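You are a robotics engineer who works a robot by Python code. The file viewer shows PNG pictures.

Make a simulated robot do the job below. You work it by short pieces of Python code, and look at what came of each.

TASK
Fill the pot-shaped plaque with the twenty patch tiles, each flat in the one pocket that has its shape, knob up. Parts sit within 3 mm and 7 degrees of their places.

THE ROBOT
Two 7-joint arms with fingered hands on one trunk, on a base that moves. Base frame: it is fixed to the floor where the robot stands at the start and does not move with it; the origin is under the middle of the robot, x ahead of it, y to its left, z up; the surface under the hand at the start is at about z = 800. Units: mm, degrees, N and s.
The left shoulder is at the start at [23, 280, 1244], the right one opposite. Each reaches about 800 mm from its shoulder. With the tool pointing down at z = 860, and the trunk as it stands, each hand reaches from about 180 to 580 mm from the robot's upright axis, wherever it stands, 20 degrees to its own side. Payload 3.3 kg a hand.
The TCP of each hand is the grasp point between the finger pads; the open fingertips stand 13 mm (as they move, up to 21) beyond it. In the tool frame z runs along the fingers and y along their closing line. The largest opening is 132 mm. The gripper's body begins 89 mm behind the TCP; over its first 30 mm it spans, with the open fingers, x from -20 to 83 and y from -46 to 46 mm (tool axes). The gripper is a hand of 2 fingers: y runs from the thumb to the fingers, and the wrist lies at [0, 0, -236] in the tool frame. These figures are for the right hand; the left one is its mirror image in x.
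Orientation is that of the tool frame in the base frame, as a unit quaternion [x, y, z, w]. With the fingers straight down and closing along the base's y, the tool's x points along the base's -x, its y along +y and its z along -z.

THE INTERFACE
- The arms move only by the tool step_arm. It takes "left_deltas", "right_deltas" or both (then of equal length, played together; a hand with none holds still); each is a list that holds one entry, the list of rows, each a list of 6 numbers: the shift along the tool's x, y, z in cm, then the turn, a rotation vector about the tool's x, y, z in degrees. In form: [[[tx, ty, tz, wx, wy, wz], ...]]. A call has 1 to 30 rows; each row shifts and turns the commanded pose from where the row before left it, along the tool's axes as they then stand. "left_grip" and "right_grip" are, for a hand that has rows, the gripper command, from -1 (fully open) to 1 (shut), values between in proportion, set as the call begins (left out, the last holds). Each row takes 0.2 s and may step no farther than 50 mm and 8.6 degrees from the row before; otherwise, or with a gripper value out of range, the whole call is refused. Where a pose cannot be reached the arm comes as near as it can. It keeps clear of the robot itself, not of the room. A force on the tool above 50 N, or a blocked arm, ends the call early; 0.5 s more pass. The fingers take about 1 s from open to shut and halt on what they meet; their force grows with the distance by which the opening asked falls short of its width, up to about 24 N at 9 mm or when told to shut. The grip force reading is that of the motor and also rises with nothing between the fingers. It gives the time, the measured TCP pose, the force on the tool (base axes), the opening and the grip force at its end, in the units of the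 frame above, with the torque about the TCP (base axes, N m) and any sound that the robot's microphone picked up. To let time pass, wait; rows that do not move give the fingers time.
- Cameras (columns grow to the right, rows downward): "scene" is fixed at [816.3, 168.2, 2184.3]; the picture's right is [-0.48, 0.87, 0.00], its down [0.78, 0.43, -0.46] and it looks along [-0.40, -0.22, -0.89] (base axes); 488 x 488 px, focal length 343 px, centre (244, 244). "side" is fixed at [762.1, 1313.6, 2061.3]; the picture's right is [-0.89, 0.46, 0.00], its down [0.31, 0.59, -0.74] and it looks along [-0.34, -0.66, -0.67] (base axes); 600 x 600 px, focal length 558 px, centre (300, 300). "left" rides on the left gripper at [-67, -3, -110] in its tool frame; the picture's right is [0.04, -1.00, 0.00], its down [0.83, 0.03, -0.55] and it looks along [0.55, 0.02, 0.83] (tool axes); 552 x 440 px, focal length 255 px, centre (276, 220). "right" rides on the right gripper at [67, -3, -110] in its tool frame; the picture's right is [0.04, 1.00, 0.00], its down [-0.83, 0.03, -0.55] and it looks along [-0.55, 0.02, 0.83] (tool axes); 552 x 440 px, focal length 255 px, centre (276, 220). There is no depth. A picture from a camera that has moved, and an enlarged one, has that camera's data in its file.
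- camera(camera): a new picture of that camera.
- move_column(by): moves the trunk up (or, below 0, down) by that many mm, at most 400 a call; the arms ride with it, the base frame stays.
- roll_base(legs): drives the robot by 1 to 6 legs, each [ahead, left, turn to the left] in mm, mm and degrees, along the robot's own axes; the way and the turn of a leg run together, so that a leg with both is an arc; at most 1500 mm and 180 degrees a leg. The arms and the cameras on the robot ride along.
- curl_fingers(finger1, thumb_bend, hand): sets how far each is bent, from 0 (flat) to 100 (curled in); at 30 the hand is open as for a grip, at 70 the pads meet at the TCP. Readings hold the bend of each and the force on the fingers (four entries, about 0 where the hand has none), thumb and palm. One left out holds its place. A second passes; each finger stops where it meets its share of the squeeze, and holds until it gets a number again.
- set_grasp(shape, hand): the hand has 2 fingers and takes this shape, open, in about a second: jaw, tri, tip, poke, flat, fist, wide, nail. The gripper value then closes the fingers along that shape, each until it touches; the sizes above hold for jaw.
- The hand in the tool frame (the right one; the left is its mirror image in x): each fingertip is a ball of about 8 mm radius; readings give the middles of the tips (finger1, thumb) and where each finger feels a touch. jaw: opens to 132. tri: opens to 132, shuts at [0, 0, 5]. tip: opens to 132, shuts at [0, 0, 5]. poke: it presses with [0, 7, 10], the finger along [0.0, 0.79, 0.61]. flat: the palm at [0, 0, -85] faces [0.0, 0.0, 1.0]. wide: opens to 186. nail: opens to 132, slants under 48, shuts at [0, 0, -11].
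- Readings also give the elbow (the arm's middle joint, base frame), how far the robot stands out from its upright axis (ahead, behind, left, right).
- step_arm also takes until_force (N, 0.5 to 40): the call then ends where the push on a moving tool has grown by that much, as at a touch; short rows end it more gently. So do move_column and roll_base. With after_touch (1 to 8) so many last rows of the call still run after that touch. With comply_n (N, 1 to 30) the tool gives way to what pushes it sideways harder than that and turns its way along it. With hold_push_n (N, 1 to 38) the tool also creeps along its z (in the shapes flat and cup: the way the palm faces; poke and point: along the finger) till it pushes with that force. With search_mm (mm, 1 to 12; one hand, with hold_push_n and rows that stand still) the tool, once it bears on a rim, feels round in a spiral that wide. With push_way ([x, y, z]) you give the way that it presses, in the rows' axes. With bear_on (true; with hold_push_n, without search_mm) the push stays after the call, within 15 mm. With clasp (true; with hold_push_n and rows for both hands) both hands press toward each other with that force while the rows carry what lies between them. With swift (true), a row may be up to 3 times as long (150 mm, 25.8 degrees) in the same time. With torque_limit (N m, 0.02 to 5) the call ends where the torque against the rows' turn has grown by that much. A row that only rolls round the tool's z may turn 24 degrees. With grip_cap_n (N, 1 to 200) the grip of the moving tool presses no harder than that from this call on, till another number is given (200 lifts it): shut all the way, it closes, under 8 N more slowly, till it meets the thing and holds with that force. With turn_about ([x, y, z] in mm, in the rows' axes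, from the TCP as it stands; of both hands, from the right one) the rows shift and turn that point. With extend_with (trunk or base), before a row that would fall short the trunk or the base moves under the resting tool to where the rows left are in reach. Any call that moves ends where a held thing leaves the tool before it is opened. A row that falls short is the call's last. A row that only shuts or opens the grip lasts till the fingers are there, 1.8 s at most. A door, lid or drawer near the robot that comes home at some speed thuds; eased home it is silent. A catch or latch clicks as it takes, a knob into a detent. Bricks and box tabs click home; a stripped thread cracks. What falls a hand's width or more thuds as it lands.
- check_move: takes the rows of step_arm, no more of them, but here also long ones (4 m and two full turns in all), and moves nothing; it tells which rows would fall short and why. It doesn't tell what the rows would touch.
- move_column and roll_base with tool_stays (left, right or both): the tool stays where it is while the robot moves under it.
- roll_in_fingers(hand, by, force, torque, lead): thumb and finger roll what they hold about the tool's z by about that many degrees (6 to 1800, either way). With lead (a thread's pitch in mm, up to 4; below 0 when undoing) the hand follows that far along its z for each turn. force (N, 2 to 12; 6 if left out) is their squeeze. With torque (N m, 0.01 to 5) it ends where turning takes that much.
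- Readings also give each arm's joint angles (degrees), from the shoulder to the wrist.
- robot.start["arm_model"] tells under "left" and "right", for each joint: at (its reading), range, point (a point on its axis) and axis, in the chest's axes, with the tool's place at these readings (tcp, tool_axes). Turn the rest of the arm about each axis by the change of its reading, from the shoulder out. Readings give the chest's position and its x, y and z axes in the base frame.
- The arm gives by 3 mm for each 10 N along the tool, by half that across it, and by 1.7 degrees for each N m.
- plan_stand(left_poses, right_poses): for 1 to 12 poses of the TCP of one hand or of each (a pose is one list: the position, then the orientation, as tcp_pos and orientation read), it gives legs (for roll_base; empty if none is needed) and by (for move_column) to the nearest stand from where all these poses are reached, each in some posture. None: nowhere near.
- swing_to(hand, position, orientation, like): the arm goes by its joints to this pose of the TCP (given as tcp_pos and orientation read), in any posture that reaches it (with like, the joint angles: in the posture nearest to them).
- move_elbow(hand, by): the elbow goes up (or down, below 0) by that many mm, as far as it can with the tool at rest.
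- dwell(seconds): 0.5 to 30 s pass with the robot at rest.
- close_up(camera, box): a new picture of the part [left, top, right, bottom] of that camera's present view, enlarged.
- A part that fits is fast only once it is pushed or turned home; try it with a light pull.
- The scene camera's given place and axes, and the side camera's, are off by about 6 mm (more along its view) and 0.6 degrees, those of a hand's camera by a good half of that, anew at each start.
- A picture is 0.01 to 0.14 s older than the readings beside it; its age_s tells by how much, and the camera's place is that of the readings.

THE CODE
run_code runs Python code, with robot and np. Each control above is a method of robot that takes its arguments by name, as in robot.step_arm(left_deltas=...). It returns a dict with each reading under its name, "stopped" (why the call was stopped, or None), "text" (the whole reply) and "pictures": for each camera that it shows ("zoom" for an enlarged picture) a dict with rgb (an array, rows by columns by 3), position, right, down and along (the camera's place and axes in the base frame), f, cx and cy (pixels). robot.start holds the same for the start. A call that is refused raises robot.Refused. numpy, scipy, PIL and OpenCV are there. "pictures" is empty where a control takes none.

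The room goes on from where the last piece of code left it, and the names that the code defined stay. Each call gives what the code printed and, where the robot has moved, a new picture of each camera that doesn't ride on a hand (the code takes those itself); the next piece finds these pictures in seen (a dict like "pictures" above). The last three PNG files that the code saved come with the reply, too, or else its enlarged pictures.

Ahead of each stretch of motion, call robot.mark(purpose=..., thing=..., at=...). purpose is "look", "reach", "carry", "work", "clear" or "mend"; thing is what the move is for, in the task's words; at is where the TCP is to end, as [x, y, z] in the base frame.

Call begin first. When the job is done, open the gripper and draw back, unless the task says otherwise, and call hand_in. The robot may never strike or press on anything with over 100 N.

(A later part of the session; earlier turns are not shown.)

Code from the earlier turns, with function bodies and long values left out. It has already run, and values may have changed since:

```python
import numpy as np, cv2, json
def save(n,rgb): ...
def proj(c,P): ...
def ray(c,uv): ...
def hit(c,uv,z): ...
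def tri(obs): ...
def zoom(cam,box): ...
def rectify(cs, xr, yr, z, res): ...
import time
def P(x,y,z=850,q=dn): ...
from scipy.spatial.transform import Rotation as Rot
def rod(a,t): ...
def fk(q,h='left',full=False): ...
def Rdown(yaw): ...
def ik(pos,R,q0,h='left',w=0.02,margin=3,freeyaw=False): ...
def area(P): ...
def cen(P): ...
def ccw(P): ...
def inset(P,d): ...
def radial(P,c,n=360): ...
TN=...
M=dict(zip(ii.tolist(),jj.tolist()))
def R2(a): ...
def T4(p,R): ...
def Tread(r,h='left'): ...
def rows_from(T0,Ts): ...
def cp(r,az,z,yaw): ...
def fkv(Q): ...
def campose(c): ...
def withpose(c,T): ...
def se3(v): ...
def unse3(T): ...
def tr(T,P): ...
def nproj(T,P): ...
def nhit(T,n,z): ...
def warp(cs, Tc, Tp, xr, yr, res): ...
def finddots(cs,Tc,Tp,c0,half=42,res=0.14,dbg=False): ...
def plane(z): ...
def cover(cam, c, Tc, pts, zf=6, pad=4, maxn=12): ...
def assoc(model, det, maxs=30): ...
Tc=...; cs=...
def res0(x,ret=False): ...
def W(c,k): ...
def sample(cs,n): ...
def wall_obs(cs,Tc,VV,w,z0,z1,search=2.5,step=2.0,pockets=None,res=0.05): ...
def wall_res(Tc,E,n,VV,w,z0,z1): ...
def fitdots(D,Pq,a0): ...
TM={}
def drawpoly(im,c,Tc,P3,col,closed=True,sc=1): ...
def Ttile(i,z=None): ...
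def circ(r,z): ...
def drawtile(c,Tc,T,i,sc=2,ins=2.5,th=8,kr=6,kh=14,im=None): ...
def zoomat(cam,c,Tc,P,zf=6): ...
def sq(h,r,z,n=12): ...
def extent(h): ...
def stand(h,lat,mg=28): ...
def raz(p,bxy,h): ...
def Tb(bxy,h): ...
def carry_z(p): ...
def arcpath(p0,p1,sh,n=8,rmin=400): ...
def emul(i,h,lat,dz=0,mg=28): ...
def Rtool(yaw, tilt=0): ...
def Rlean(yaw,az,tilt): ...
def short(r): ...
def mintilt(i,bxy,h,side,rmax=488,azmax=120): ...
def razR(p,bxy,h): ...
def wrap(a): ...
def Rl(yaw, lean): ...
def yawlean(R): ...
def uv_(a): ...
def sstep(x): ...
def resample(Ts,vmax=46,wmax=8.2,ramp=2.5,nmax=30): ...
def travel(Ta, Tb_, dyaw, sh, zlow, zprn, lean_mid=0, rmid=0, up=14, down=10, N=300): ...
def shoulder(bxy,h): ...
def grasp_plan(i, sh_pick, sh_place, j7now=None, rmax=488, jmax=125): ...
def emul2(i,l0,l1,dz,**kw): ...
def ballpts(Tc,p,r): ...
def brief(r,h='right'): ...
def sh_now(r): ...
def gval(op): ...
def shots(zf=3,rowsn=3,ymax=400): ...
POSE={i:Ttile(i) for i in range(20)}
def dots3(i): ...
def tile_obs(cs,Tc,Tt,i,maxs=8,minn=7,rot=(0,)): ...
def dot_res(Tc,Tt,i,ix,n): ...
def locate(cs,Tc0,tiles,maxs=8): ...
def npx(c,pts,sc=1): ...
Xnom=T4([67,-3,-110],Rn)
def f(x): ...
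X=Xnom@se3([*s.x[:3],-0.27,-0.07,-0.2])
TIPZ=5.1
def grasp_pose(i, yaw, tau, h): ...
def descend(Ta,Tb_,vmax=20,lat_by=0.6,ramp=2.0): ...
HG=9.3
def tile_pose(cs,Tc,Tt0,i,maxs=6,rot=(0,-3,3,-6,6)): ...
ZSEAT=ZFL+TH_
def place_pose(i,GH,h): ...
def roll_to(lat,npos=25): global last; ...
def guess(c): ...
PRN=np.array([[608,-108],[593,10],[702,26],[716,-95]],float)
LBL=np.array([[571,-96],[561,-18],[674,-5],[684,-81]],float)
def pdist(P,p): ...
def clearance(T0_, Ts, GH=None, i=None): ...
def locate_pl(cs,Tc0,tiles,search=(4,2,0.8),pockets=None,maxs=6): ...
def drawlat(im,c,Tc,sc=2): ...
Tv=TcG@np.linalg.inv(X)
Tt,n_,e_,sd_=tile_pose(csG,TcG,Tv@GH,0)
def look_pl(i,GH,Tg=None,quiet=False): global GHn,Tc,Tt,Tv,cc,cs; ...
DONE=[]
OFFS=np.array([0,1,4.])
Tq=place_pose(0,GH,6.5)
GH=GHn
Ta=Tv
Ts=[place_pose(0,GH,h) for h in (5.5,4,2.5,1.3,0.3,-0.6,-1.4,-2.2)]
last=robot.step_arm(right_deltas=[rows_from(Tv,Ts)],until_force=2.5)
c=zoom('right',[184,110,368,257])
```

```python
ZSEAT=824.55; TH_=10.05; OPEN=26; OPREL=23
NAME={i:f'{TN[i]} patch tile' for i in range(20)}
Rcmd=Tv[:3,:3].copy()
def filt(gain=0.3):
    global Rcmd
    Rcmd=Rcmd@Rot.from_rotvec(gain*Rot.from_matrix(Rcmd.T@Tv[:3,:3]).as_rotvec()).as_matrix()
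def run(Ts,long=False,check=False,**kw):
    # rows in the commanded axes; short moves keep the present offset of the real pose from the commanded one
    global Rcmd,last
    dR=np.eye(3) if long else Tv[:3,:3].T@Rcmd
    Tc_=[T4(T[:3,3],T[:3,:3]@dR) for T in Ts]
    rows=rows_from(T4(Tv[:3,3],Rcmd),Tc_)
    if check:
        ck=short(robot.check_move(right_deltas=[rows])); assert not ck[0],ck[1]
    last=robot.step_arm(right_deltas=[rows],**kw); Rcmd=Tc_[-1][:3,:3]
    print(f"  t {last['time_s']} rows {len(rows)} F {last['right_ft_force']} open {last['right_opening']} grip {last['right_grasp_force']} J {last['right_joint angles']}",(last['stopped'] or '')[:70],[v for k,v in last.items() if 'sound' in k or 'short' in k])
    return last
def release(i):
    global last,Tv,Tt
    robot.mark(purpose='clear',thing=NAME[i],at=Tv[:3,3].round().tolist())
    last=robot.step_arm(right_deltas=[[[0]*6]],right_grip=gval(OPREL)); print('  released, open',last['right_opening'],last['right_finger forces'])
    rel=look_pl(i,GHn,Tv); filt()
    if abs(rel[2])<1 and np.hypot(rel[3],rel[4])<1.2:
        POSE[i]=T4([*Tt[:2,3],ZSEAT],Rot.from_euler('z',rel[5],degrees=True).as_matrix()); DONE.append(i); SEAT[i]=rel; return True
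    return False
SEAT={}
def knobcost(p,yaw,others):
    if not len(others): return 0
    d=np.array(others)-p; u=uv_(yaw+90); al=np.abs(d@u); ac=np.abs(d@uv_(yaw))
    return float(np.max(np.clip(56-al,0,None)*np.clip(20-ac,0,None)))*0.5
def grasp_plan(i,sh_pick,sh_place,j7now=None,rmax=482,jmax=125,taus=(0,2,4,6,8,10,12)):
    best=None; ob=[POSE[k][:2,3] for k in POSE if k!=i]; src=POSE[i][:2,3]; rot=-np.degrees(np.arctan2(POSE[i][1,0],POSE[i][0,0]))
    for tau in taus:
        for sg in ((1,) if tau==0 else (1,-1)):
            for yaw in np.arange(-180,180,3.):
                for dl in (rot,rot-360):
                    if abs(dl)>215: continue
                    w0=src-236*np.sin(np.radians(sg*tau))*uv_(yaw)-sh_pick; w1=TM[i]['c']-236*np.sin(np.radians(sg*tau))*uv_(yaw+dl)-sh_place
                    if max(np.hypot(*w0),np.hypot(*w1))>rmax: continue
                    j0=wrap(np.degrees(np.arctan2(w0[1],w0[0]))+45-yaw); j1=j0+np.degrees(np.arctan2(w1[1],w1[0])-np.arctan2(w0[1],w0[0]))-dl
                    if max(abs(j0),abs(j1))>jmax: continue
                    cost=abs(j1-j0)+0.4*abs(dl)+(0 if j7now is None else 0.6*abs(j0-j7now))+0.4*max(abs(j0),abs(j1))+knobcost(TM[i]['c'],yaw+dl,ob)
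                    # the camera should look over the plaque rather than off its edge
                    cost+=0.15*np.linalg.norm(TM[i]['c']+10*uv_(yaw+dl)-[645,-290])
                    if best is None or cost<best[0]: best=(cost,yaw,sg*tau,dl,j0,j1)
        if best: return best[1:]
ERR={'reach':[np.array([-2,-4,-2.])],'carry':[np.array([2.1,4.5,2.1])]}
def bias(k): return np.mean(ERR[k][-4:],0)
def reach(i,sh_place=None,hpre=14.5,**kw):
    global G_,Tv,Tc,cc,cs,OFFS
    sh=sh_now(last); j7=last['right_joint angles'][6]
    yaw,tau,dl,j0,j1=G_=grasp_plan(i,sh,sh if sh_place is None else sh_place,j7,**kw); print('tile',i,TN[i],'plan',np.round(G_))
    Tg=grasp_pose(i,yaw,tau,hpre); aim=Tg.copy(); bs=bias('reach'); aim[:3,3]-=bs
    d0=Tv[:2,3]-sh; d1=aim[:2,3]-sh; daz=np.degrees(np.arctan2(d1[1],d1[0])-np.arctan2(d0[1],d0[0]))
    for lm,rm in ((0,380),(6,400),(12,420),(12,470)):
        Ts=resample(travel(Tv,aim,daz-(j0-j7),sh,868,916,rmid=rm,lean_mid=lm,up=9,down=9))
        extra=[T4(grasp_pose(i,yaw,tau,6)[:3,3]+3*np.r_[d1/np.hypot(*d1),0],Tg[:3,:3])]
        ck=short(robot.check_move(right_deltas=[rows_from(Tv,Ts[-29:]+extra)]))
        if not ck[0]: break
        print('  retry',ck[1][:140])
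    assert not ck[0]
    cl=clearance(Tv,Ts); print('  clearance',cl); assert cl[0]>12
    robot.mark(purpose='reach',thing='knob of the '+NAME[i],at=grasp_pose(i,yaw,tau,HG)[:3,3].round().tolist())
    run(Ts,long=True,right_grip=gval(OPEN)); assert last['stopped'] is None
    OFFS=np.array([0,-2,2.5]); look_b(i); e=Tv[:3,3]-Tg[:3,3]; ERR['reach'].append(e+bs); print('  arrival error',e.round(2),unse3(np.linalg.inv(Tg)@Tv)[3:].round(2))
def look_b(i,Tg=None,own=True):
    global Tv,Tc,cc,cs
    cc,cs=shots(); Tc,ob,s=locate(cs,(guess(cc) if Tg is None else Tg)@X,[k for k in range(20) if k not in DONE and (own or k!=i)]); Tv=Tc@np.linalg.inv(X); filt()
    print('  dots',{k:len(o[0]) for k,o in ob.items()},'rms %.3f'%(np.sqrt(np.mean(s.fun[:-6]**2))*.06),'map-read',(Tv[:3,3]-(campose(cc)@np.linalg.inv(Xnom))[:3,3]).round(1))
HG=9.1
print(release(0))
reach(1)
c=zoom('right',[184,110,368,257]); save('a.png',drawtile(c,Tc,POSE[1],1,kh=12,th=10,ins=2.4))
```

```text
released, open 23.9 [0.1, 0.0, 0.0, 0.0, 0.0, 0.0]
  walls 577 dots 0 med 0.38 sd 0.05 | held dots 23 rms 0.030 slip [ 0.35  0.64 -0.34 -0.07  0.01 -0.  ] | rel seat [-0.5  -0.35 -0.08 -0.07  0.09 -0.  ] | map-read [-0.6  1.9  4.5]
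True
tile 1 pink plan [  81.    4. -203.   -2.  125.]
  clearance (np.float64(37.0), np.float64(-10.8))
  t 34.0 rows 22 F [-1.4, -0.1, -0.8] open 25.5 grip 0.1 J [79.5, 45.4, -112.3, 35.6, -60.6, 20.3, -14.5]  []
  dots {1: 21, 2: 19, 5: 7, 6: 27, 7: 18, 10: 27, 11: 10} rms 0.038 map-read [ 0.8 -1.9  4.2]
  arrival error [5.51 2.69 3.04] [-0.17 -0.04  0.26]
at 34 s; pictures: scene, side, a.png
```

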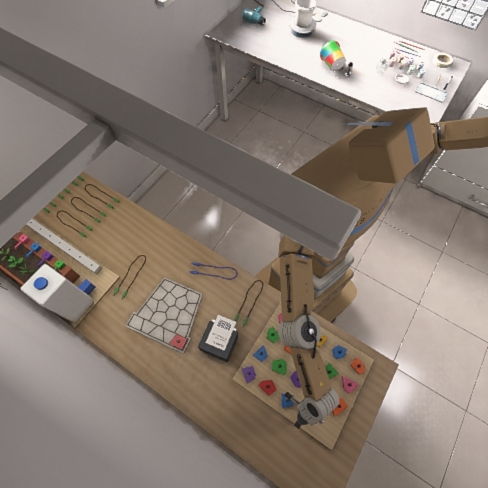

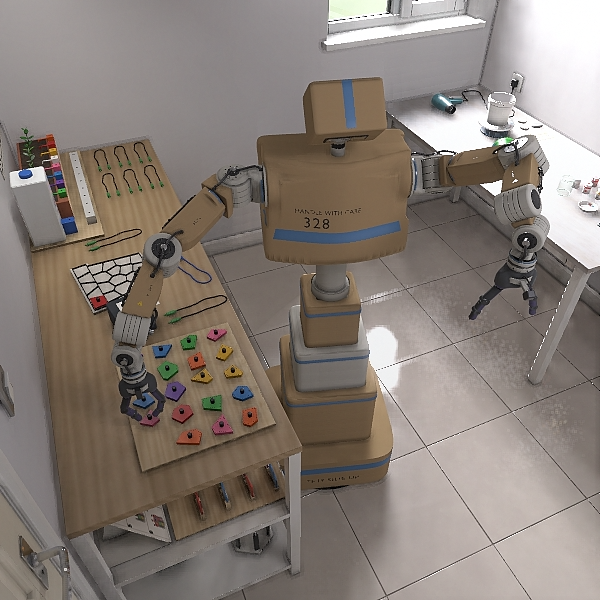

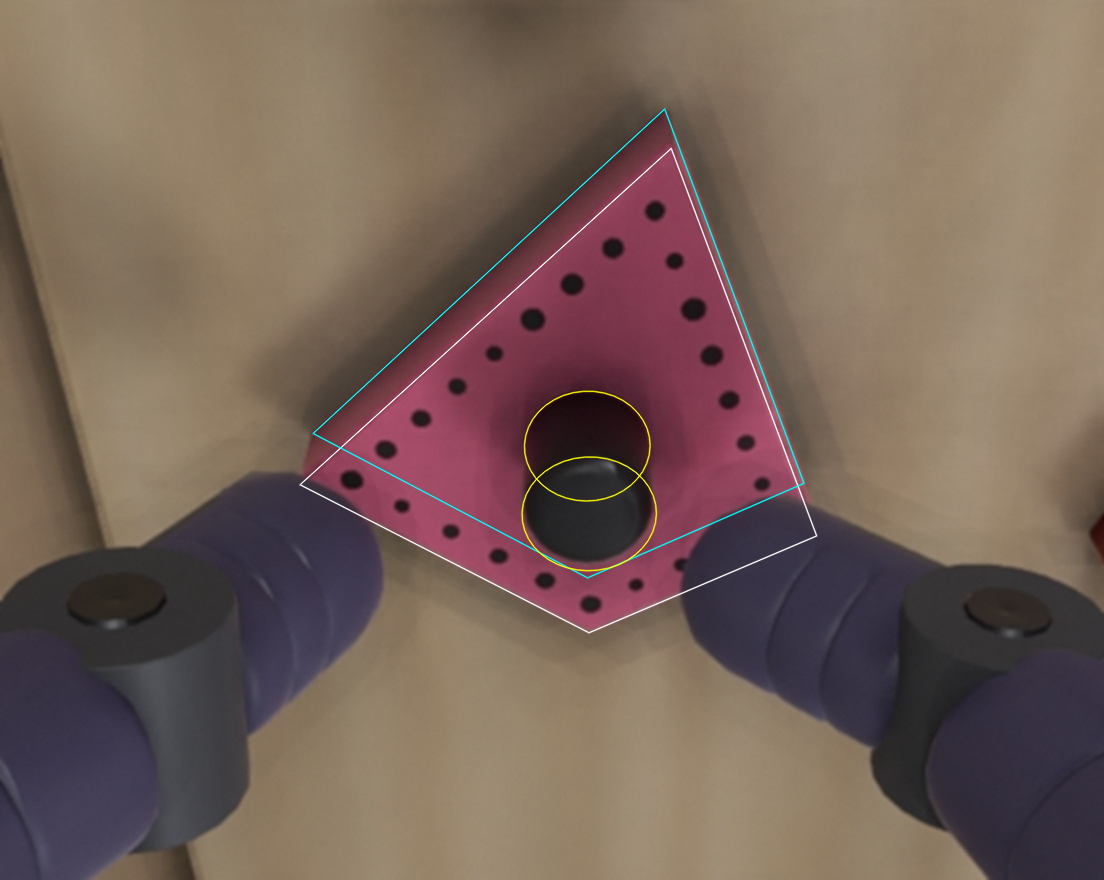

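```python
def tipsat(row):
    r=robot.check_move(right_deltas=[[row]]); return np.array(r['right fingertips at the last pose, as now bent (base frame)']).mean(0)
def cmdpose():
    L=300.; px=tipsat([L,0,0,0,0,0]); mx=tipsat([-L,0,0,0,0,0]); py=tipsat([0,L,0,0,0,0]); my=tipsat([0,-L,0,0,0,0])
    ex=(px-mx)/(20*L); ey=(py-my)/(20*L); U,_,Vt=np.linalg.svd(np.stack([ex,ey,np.cross(ex,ey)],1)); R=U@Vt
    return T4((px+mx+py+my)/4-R@np.mean(last['right_fingertips'],0),R)
t=time.time(); Tk=cmdpose(); print(time.time()-t); Tk2=cmdpose()
for nm,T in (('cmd',Tk),('cmd again',Tk2),('reading',Tread(last,'right')),('cam',campose(cc)@np.linalg.inv(Xnom)),('vision',Tv),('Rcmd',T4(Tv[:3,3],Rcmd))):
    y_,l_=yawlean(T[:3,:3]); print(nm,T[:3,3].round(1),round(y_,2),l_.round(2))
save('a.png',np.zeros((8,8,3)))
```

```text
Traceback (most recent call last):
  File "code42", line 8, in <module>
    t=time.time(); Tk=cmdpose(); print(time.time()-t); Tk2=cmdpose()
                      ~~~~~~~^^
  File "code42", line 5, in cmdpose
    L=300.; px=tipsat([L,0,0,0,0,0]); mx=tipsat([-L,0,0,0,0,0]); py=tipsat([0,L,0,0,0,0]); my=tipsat([0,-L,0,0,0,0])
               ~~~~~~^^^^^^^^^^^^^^^
  File "code42", line 3, in tipsat
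    r=robot.check_move(right_deltas=[[row]]); return np.array(r['right fingertips at the last pose, as now bent (base frame)']).mean(0)
Refused: 300.0 is not a number from -150 to 150
at 34 s; pictures: none, as the robot has not moved
```

```python
def cmdpose():
    L=140.; px=tipsat([L,0,0,0,0,0]); mx=tipsat([-L,0,0,0,0,0]); py=tipsat([0,L,0,0,0,0]); my=tipsat([0,-L,0,0,0,0])
    ex=(px-mx)/(20*L); ey=(py-my)/(20*L); U,_,Vt=np.linalg.svd(np.stack([ex,ey,np.cross(ex,ey)],1)); R=U@Vt
    return T4((px+mx+py+my)/4-R@np.mean(last['right_fingertips'],0),R)
t=time.time(); Tk=cmdpose(); print(time.time()-t); Tk2=cmdpose()
for nm,T in (('cmd',Tk),('cmd again',Tk2),('reading',Tread(last,'right')),('cam',campose(cc)@np.linalg.inv(Xnom)),('vision',Tv),('Rcmd',T4(Tv[:3,3],Rcmd))):
    y_,l_=yawlean(T[:3,:3]); print(nm,T[:3,3].round(1),round(y_,2),l_.round(2))
save('a.png',np.zeros((8,8,3)))
```

```text
4.34240984916687
cmd [716.  345.4 841.6] 80.73 [0.57 4.08]
cmd again [716.  345.4 841.6] 80.73 [0.57 4.08]
reading [717.  346.9 841.4] 80.74 [0.4  3.95]
cam [714.3 346.4 841.7] 80.75 [0.49 4.02]
vision [715.1 344.5 845.9] 80.74 [0.47 4.02]
Rcmd [715.1 344.5 845.9] 80.92 [0.58 3.97]
at 34 s; pictures: scene, side, a.png
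```

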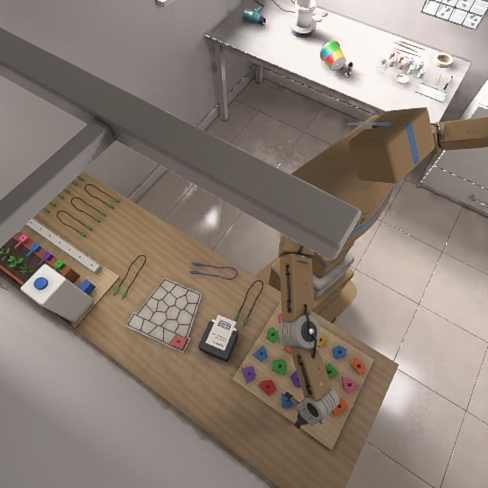

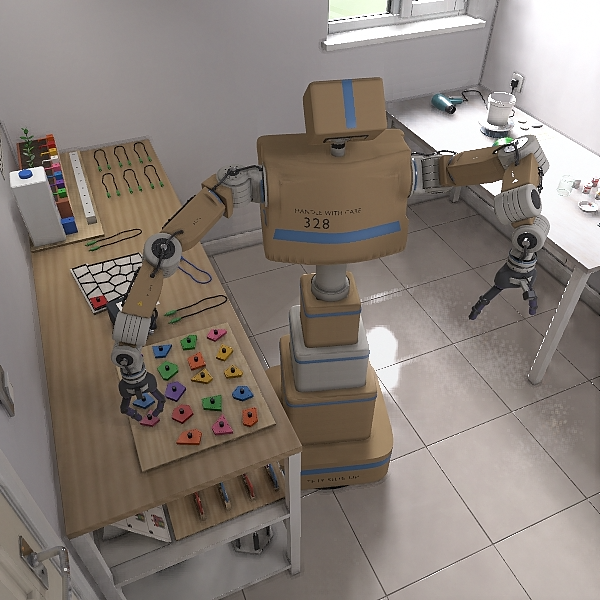

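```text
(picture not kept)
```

```python
MC={'board':[np.array([-0.9,-0.9,4.3])],'plaque':[np.array([-0.8,1.5,4.5])]}
def moff(k): return np.mean(MC[k][-6:],0)
def step(rows,**kw):
    global last
    last=robot.step_arm(right_deltas=[rows],**kw)
    print(f"  t {last['time_s']} rows {len(rows)} F {last['right_ft_force']} open {last['right_opening']} grip {last['right_grasp_force']} J {last['right_joint angles']}",(last['stopped'] or '')[:70],[v for k,v in last.items() if 'sound' in k or 'short' in k])
    return last
def run(Ts,**kw): return step(rows_from(Tv,Ts),**kw)
def filt(gain=0): pass
def longmove(Tg,region,dyaw,zlow,zprn,extra,up,down,GH=None,i=None):
    # plan in the map, starting from the commanded pose shifted by the goal region's offset
    sh=sh_now(last); Tk=cmdpose(); o=moff(region); Ts0=T4(Tk[:3,3]+o,Tk[:3,:3])
    for lm,rm in ((0,380),(0,430),(6,400),(12,420),(12,470)):
        Ts=resample(travel(Ts0,Tg,dyaw,sh,zlow,zprn,rmid=rm,lean_mid=lm,up=up,down=down),nmax=29)
        ck=short(robot.check_move(right_deltas=[rows_from(Ts0,Ts+extra)]))
        if not ck[0]: break
        print('  retry',ck[1][:160])
    assert not ck[0] and len(Ts)<=30
    return Ts0,Ts,o
def clearance(T0_,Ts,GH=None,i=None,skip=()):
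    cp,ck,cq=1e9,1e9,1e9; TT_=[T0_]+list(Ts)
    K=np.array([POSE[k][:3,3] for k in POSE if k!=i and k not in skip])
    for A,B in zip(TT_[:-1],TT_[1:]):
        d=unse3(np.linalg.inv(A)@B)
        for s_ in np.linspace(0,1,6):
            T=A@se3(d*s_)
            pts=tr(T,[[0,22,13],[0,-22,13],[0,36,1],[0,-36,1],[0,55,-20],[0,-55,-20],[80,0,-85]])
            if GH is not None:
                Q=inset(TM[i]['poly'],2.4); Q=np.vstack([Q,(Q+np.roll(Q,1,0))/2,Q/2]); pts=np.vstack([pts,tr(T@GH,np.c_[Q,np.full(len(Q),-TH_)])])
            for p in pts:
                if min(pdist(PRN,p),pdist(LBL,p))<10: cp=min(cp,p[2]-881)
            dd=np.linalg.norm(pts[:,None,:2]-K[None,:,:2],axis=2); m=dd<9
            if m.any(): ck=min(ck,(pts[:,None,2]-K[None,:,2]-12)[m].min())
    return float(round(cp,1)),float(round(ck,1))
def reach(i,sh_place=None,hpre=18,**kw):
    global G_,OFFS
    sh=sh_now(last); j7=last['right_joint angles'][6]
    yaw,tau,dl,j0,j1=G_=grasp_plan(i,sh,sh if sh_place is None else sh_place,j7,**kw); print('tile',i,TN[i],'plan',np.round(G_))
    Tg=grasp_pose(i,yaw,tau,hpre); d0=Tv[:2,3]-sh; d1=Tg[:2,3]-sh; daz=np.degrees(np.arctan2(d1[1],d1[0])-np.arctan2(d0[1],d0[0]))
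    extra=[T4(grasp_pose(i,yaw,tau,6)[:3,3]+3*np.r_[d1/np.hypot(*d1),0],Tg[:3,:3])]
    Ts0,Ts,o=longmove(Tg,'board',daz-(j0-j7),872,918,extra,up=12,down=7)
    cl=clearance(Ts0,Ts,i=i,skip=DONE[-1:]); print('  clearance',cl); assert cl[0]>12 and cl[1]>1
    robot.mark(purpose='reach',thing='knob of the '+NAME[i],at=grasp_pose(i,yaw,tau,HG)[:3,3].round().tolist())
    step(rows_from(Ts0,Ts),right_grip=gval(OPEN)); assert last['stopped'] is None
    OFFS=np.array([0,-2,3.5]); look_b(i); e=Tv[:3,3]-Tg[:3,3]; MC['board'].append(e+o); print('  arrival error',e.round(2),unse3(np.linalg.inv(Tg)@Tv)[3:].round(2))
def grip(i,cap=8):
    global GH,Tt,Tv,Tc,cc,cs
    yaw,tau=G_[:2]; Tg=grasp_pose(i,yaw,tau,HG); Tg=T4(Tg[:3,3],Tv[:3,:3])
    robot.mark(purpose='reach',thing='knob of the '+NAME[i],at=Tg[:3,3].round().tolist())
    run(descend(Tv,Tg,vmax=6,ramp=1.5)); look_b(i,Tg); e=tr(Tv,[0,0,TIPZ])-POSE[i][:3,3]; et=Tv[:3,:3].T@(e-[0,0,HG]); print('  tips over tile',e.round(2),'tool axes',et.round(2))
    rows=[[0]*6]
    if abs(et[0])>1.2 or abs(et[1])>2 or e[2]>HG+0.7: rows=rows_from(Tv,[Tg])+[[0]*6]; print('  trim')
    step(rows,right_grip=1,grip_cap_n=cap); assert 4<last['right_opening']<13 and last['right_grasp_force']>3
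    cc,cs=shots(); Tc,ob,s=locate(cs,Tv@X,[i]); Tv=Tc@np.linalg.inv(X); GH=np.linalg.inv(Tv)@POSE[i]
    print('  held: knob in tool',tr(GH,[0,0,HG]).round(2),len(ob[i][0]),last['right_finger forces'])
def carry(i,h=15,up=20):
    global OFFS,GH
    Tg=place_pose(i,GH,h); sh=sh_now(last); d1=Tg[:2,3]-sh
    extra=[T4(place_pose(i,GH,-2)[:3,3]+3*np.r_[d1/np.hypot(*d1),0],Tg[:3,:3])]
    Ts0,Ts,o=longmove(Tg,'plaque',G_[2],882,930,extra,up=up,down=12)
    cl=clearance(Ts0,Ts,GH,i); print('  clearance',cl); assert cl[0]>12 and cl[1]>2
    robot.mark(purpose='carry',thing=NAME[i]+' to its pocket in the plaque',at=place_pose(i,GH,0)[:3,3].round().tolist())
    step(rows_from(Ts0,Ts)); assert last['stopped'] is None and last['right_opening']>3.5
    OFFS=np.array([0,1,4.]); rel=look_pl(i,GH); e=Tv[:3,3]-Tg[:3,3]; MC['plaque'].append(e+o); print('  arrival error',e.round(2)); GH=GHn; return rel
grip(1); rel=carry(1)
save('a.png',drawlat(drawtile(cc,Tc,Tt,1,kh=12,th=10,ins=2.4),cc,Tc))
```

```text
t 35.5 rows 4 F [0.1, -1.2, -0.1] open 25.5 grip 0.1 J [78.2, 47.1, -110.2, 39.2, -59.7, 17.4, -13.2]  []
  dots {1: 18, 2: 22, 5: 8, 6: 20, 7: 18, 10: 25, 11: 10} rms 0.045 map-read [ 0.3 -0.8  4.1]
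  tips over tile [-0.1  -0.52  8.62] tool axes [0.56 0.01 0.44]
  t 36.4 rows 1 F [1.1, -0.2, 5.0] open 5.6 grip 3.6 J [78.3, 47.3, -110.2, 39.4, -59.7, 17.3, -13.2]  []
  held: knob in tool [-0.92  0.99  5.49] 11 [2.3, 0.1, 0.0, 0.0, 6.4, 0.0]
  clearance (22.9, 22.4)
  t 42.7 rows 29 F [0.3, 0.1, -0.2] open 8.3 grip 3.6 J [89.0, 139.4, -120.6, 84.2, -61.7, 1.5, 136.3]  []
  walls 716 dots 0 med 0.36 sd 0.05 | held dots 11 rms 0.029 slip [-0.7  -0.66  0.55 -1.05  1.08 -0.81] | rel seat [-2.94 -3.26 15.53 -0.99  1.18 -0.84] | map-read [0.  2.6 4.6]
  arrival error [-2.22 -2.62 -0.02]
at 43 s; pictures: scene, side, a.png
```

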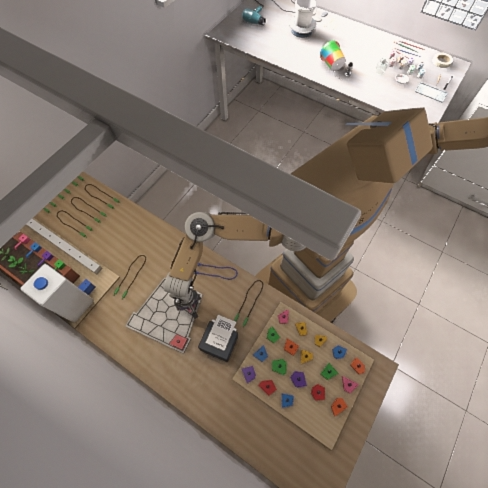

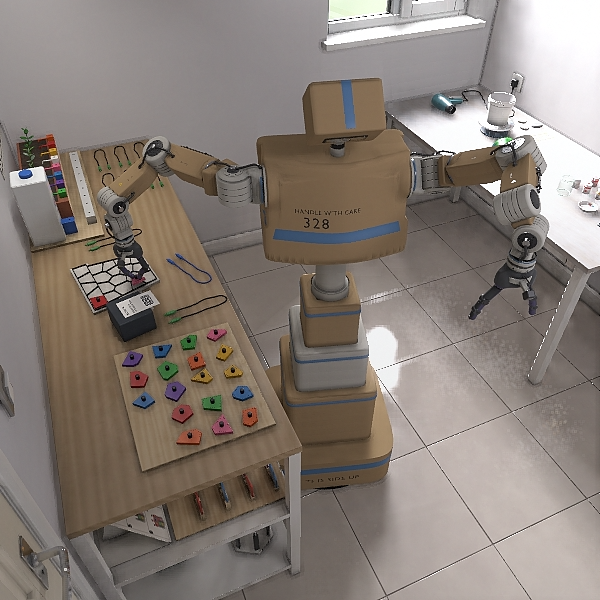

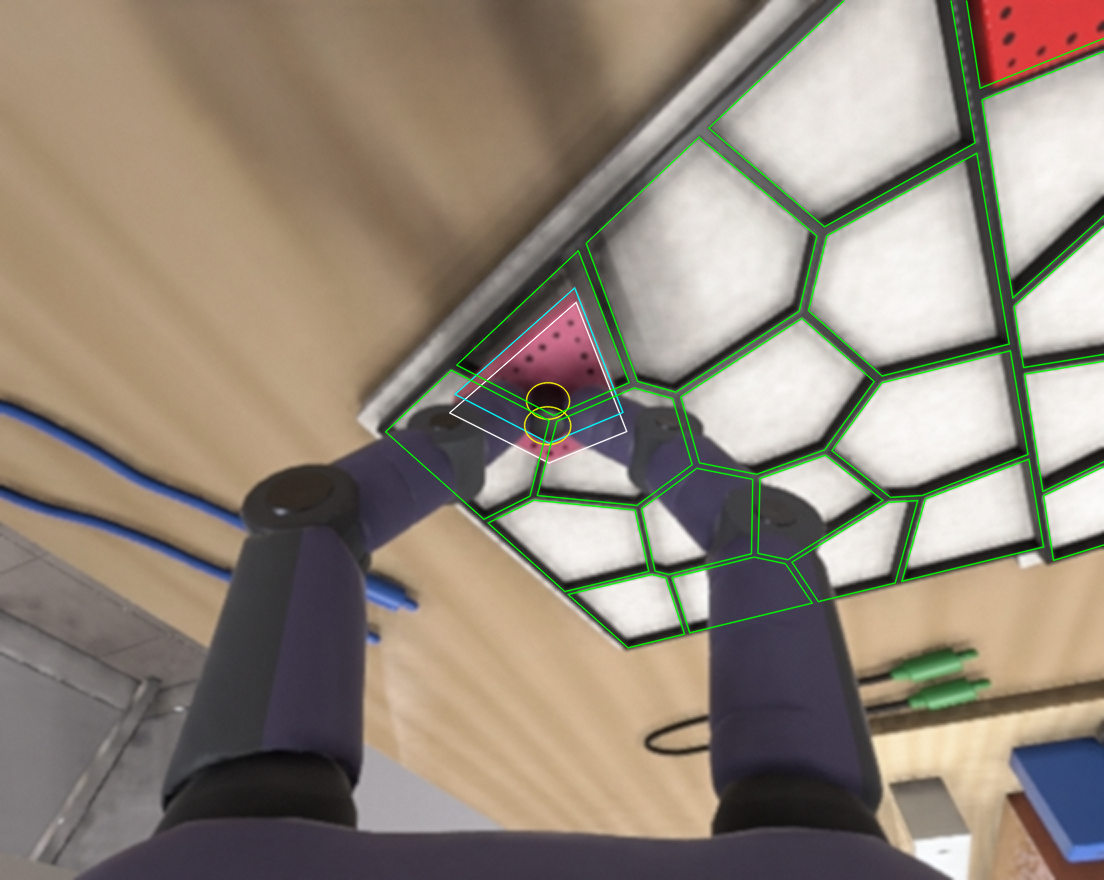

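```python
def cmp():
    Tk=cmdpose()
    for nm,T in (('cmd',Tk),('reading',Tread(last,'right')),('cam',campose(cc)@np.linalg.inv(Xnom)),('vision',Tv)):
        y_,l_=yawlean(T[:3,:3]); print('   ',nm,T[:3,3].round(1),round(y_,2),l_.round(2))
    return Tk
Tk1=cmp(); print('aimed (robot frame)',Tv[:3,3]-MC['plaque'][-1])
def lower(i,h=7.6):
    global GH
    Tq=place_pose(i,GH,h); Ta=Tv; run(descend(Tv,Tq,vmax=5,ramp=1.5)); rel=look_pl(i,GH,Tq); print('  cmd',(Tq[:3,3]-Ta[:3,3]).round(2),'exec err',(Tv[:3,3]-Tq[:3,3]).round(2)); GH=GHn; return rel
Ta=Tv; Tq=place_pose(1,GH,7.6); rel=lower(1); Tk2=cmp(); print('cmd change',Tk2[:3,3]-Tk1[:3,3])
save('a.png',np.zeros((8,8,3)))
```

```text
cmd [ 591.2 -218.5  849.6] -122.04 [-2.36 -3.57]
    reading [ 589.  -220.1  851.4] -122.1 [-2.47 -3.59]
    cam [ 588.1 -221.7  849.4] -122.05 [-2.37 -3.42]
    vision [ 588.2 -219.1  854. ] -122.05 [-2.45 -3.5 ]
aimed (robot frame) [ 591.1746485  -217.98667022  849.5618643 ]
  t 43.9 rows 4 F [0.2, -0.1, -0.3] open 7.9 grip 3.3 J [90.4, 140.2, -121.8, 84.5, -59.8, 0.7, 135.0]  []
  walls 746 dots 0 med 0.41 sd 0.05 | held dots 11 rms 0.030 slip [ 0.04  0.02 -0.15 -0.16 -0.73 -0.01] | rel seat [ 0.16  1.16  7.8  -0.37 -0.92  0.11] | map-read [0.6 2.2 4. ]
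  cmd [ 2.62  3.03 -7.88] exec err [0.06 1.2  0.34]
    cmd [ 593.8 -215.3  841.7] -121.22 [-1.13 -2.61]
    reading [ 591.8 -216.9  842.9] -121.02 [-1.09 -2.72]
    cam [ 590.3 -217.1  842.5] -121.15 [-1.02 -2.7 ]
    vision [ 590.8 -214.9  846.5] -121.12 [-1.04 -2.75]
cmd change [ 2.59482     3.18928213 -7.88408488]
at 44 s; pictures: scene, side, a.png
```

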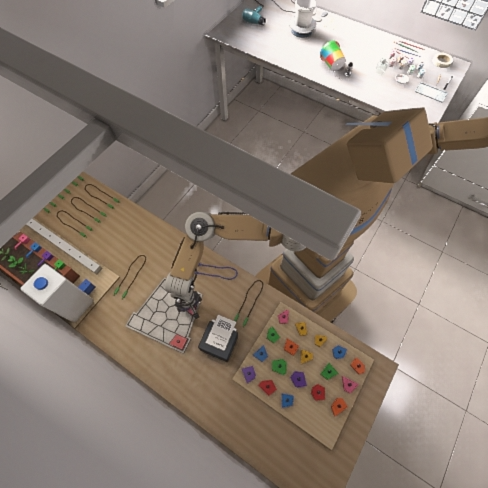

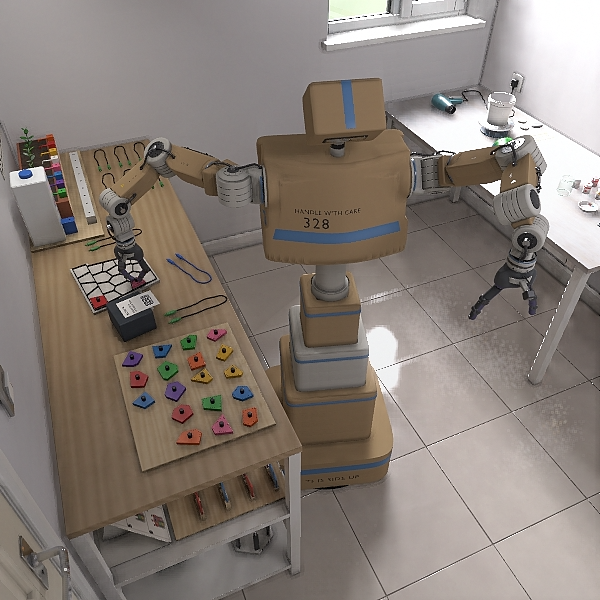

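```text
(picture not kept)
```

```python
def target(i,h):
    # tool pose that puts the held tile h above its seat; small tilts are left alone
    rv=Rot.from_matrix(Tt[:3,:3]).as_rotvec(degrees=True); tl=np.hypot(*rv[:2]); keep=rv[:2]*(min(tl,1.0)/max(tl,1e-9))
    Rd=Rot.from_rotvec([*keep,0],degrees=True).as_matrix()
    return T4(np.array([*TM[i]['c'],ZSEAT+h-TH_])+Rd@[0,0,TH_],Rd)@np.linalg.inv(GH)
def lower(i,h=7.8):
    global GH
    Tq=target(i,h); Ta=Tv; run(descend(Tv,Tq,vmax=5,ramp=1.5)); rel=look_pl(i,GH,Tq); print('  cmd',(Tq[:3,3]-Ta[:3,3]).round(2),'exec err',(Tv[:3,3]-Tq[:3,3]).round(2)); GH=GHn; return rel
def seat(i,rel):
    global GH
    h0=min(max(rel[2]-0.5,6.4),7.2); Ts=[target(i,h) for h in (h0,5.6,3.8,2.0,0.8,-0.2,-1.1,-2.0,-2.8)]
    run(Ts,until_force=2.5); rel=look_pl(i,GH); GH=GHn; return rel
rel=seat(1,rel)
c=zoom('right',[184,110,368,257]); save('a.png',drawlat(drawtile(c,Tc,Tt,1,kh=12,th=10,ins=2.4),c,Tc))
```

```text
t 45.7 rows 9 F [-0.5, -0.1, -0.1] open 8.8 grip 3.6 J [91.8, 139.6, -123.4, 83.1, -59.0, 0.4, 134.4] stopped in row 7 (right hand): the force on the tool changed by as muc []
  walls 675 dots 0 med 0.36 sd 0.04 | held dots 11 rms 0.030 slip [-0.22 -0.11  0.31 -0.13  0.99 -0.17] | rel seat [ 0.65  0.88  0.01 -0.53  0.07 -0.02] | map-read [0.5 1.5 5.1]
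at 46 s; pictures: scene, side, a.png
```

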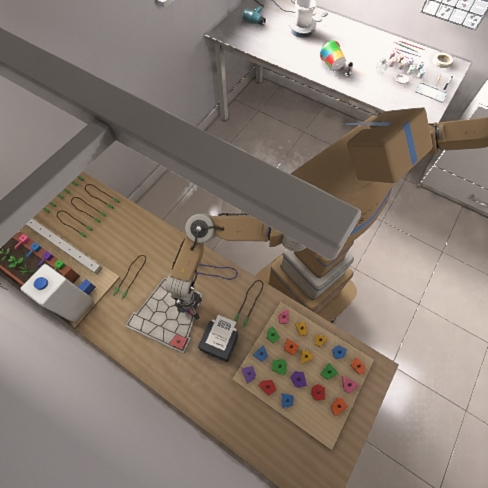

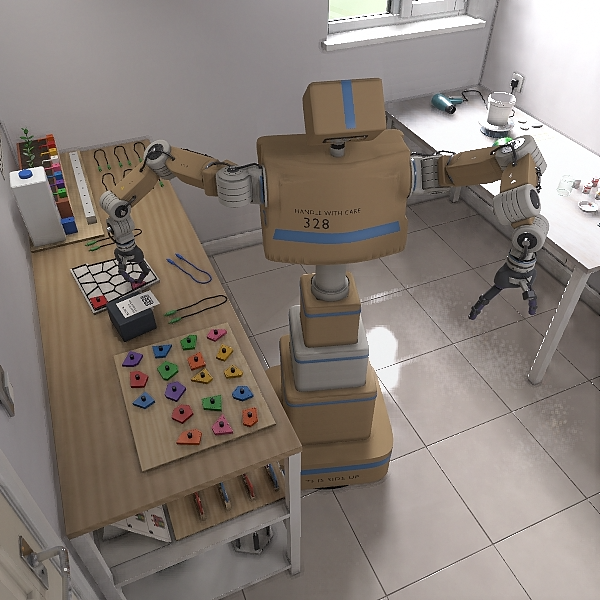

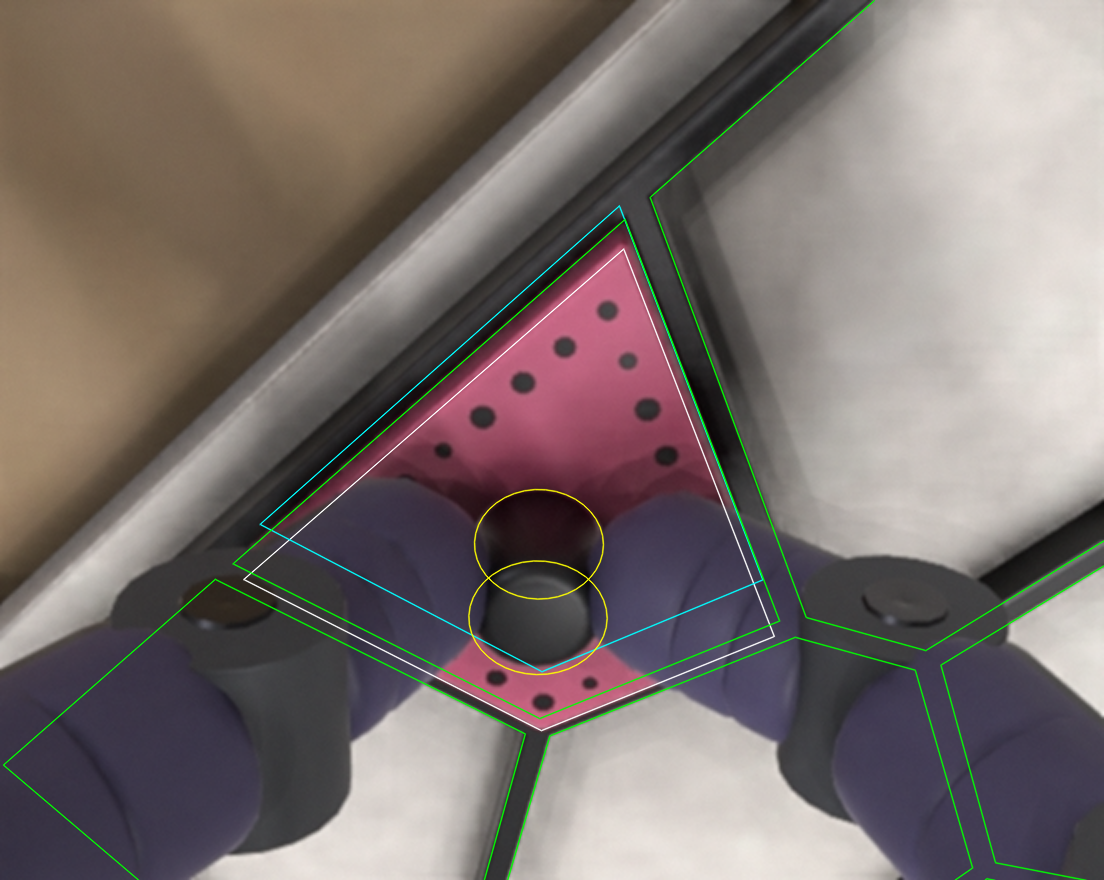

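```python
HG=9.5
def seated(rel): return abs(rel[2])<1.2 and np.hypot(rel[3],rel[4])<1.8
def put(i,up=20):
    rel=carry(i,up=up); rel=lower(i)
    rel=seat(i,rel); assert seated(rel),'not seated'
    assert release(i),'not flat after release'
def cycle(i,**kw):
    reach(i,**kw); grip(i); put(i)
def show(i):
    c=zoom('right',[138,70,414,290]); save('a.png',drawlat(drawtile(c,Tc,Tt,i,kh=12,th=10,ins=2.4),c,Tc))
assert release(1)
cycle(2); show(2)
```

```text
released, open 23.1 [0.2, 0.1, 0.0, 0.0, 0.6, 0.0]
  walls 712 dots 7 med 0.41 sd 0.04 | held dots 16 rms 0.047 slip [-1.16 -0.67 -0.34  0.09 -0.03 -0.03] | rel seat [ 0.54  0.67 -0.59 -0.42  0.02 -0.07] | map-read [-0.6  3.2  4.7]
tile 2 blue plan [  81.    0. -194.   -7.  123.]
  clearance (23.3, 68.3)
  t 53.9 rows 28 F [-0.3, 0.7, -0.2] open 25.9 grip 0.1 J [68.8, 59.6, -81.9, 51.2, -74.8, -1.7, -21.5]  []
  dots {2: 20, 3: 16, 5: 11, 7: 31, 8: 15, 10: 23, 11: 28, 15: 13} rms 0.048 map-read [ 0.7 -1.5  3.1]
  arrival error [-0.78 -0.81  0.72] [-0.16  0.29  0.12]
  t 55.2 rows 4 F [-0.9, -1.2, 4.9] open 27.2 grip 0.0 J [67.6, 58.1, -82.4, 48.4, -73.2, -0.9, -22.7]  []
  dots {2: 17, 3: 16, 5: 9, 6: 7, 7: 30, 8: 14, 10: 25, 11: 23, 15: 9} rms 0.051 map-read [-1.  -1.6  4.8]
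  tips over tile [-1.03 -0.28  8.26] tool axes [0.43 0.97 1.25]
  t 55.9 rows 1 F [0.7, -0.7, 3.7] open 14.5 grip 0.0 J [67.6, 58.3, -82.3, 48.9, -73.1, -1.1, -22.5]  []
Traceback (most recent call last):
  File "code47", line 13, in <module>
    cycle(2); show(2)
    ~~~~~^^^
  File "code47", line 9, in cycle
    reach(i,**kw); grip(i); put(i)
                   ~~~~^^^
  File "code44", line 54, in grip
    step(rows,right_grip=1,grip_cap_n=cap); assert 4<last['right_opening']<13 and last['right_grasp_force']>3
                                                   ^^^^^^^^^^^^^^^^^^^^^^^^^^^^^^^^^^^^^^^^^^^^^^^^^^^^^^^^^^
AssertionError
at 56 s; pictures: scene, side, 564_zoom.png, 565_zoom.png, 566_zoom.png
```

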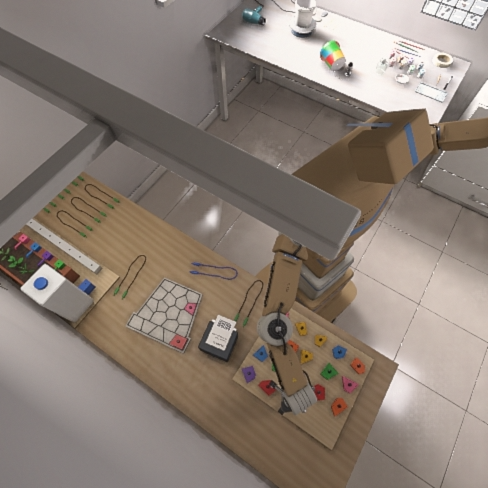

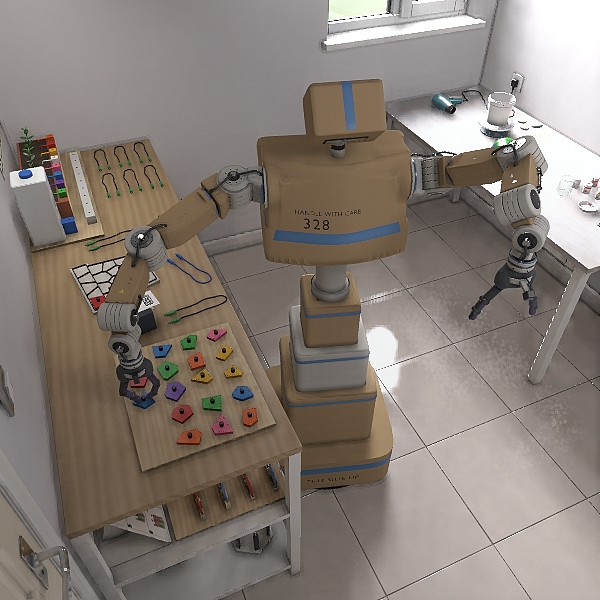

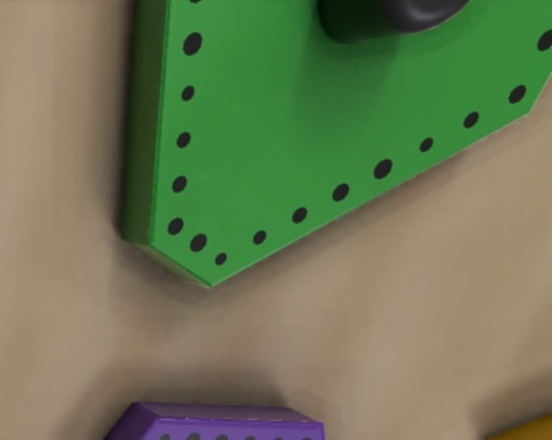

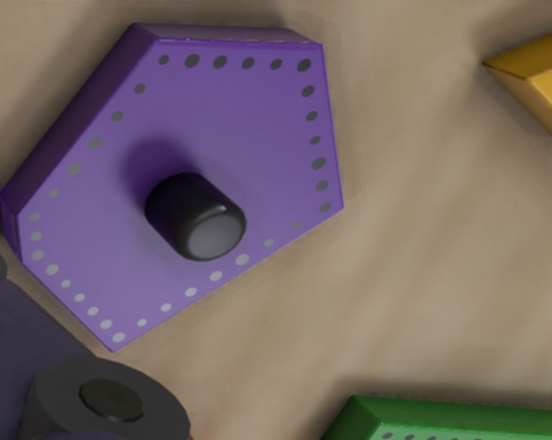

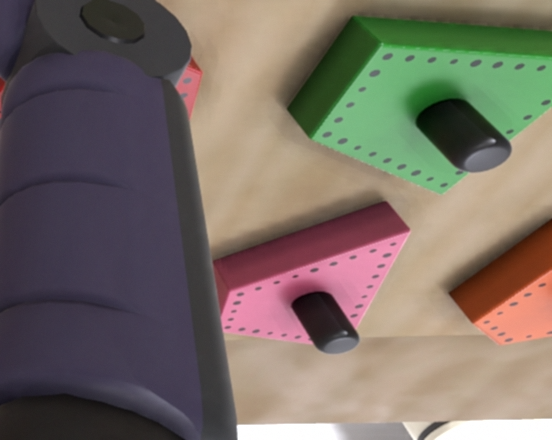

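```python
look_b(2,Tv); print(tr(Tv,[0,0,TIPZ])-POSE[2][:3,3],last['right_fingertips'],last['right_finger forces'],last.get('right_touch')); Tk=cmp()
robot.mark(purpose='reach',thing='knob of the '+NAME[2],at=(Tv[:3,3]+[0,0,1]).round().tolist())
step(rows_from(Tv,[T4(Tv[:3,3]+[0.5,0.1,1.8],Tv[:3,:3])])+[[0]*6]*2,right_grip=1,grip_cap_n=10)
look_b(2,Tv,own=False); Tt,n_,e_,sd_=tile_pose(cs,Tc,POSE[2],2); print(tr(Tv,[0,0,TIPZ])-Tt[:3,3],unse3(np.linalg.inv(POSE[2])@Tt).round(2),last['right_fingertips'],last['right_finger forces'],last.get('right_touch')); Tk=cmp()
c=zoom('right',[184,110,368,257]); save('a.png',drawtile(c,Tc,Tt,2,kh=12,th=10,ins=2.4))
```

```text
dots {2: 15, 3: 15, 5: 7, 6: 8, 7: 30, 8: 14, 10: 25, 11: 22, 15: 9} rms 0.037 map-read [ 0.7 -0.9  4.3]
[-0.37397083  0.26398251  8.38671174] [[0.0, 14.5, 5.2], [-0.1, -15.2, 5.2]] [0.4, 0.1, 0.0, 0.1, 3.0, 0.0] [[-1.8, 14.0, 14.0], [-2.3, -16.5, 14.6]]
    cmd [708.5 277.3 832.7] 81.03 [ 0.02 -0.02]
    reading [708.8 277.4 833.8] 80.76 [-0.03 -0.32]
    cam [706.1 276.5 832.5] 80.8 [-0.22 -0.39]
    vision [706.8 275.6 836.8] 80.84 [-0.13 -0.23]
  t 56.7 rows 3 F [0.3, 0.4, -1.1] open 8.3 grip 9.5 J [67.7, 58.3, -82.4, 48.7, -73.2, -1.0, -22.6]  []
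  dots {3: 15, 6: 11, 7: 30, 8: 14, 10: 25, 11: 23, 15: 9} rms 0.044 map-read [ 1.1 -1.2  3.8]
[0.05659637 0.30897763 7.87311055] [ 0.15  0.1   0.52  0.05 -0.66 -0.15] [[0.0, 10.4, 5.2], [0.7, -11.6, 4.1]] [8.4, 0.0, 0.0, 0.0, 8.9, 0.0] [[0.7, 7.0, 6.0], [-0.1, -6.0, 5.5]]
    cmd [709.3 277.7 834.4] 81.03 [ 0.02 -0.  ]
    reading [709.1 277.3 833.9] 80.83 [-0.19 -0.31]
    cam [706.  276.7 833. ] 80.76 [-0.24 -0.32]
    vision [707.2 275.5 836.8] 80.88 [-0.22 -0.27]
at 57 s; pictures: scene, side, a.png
```

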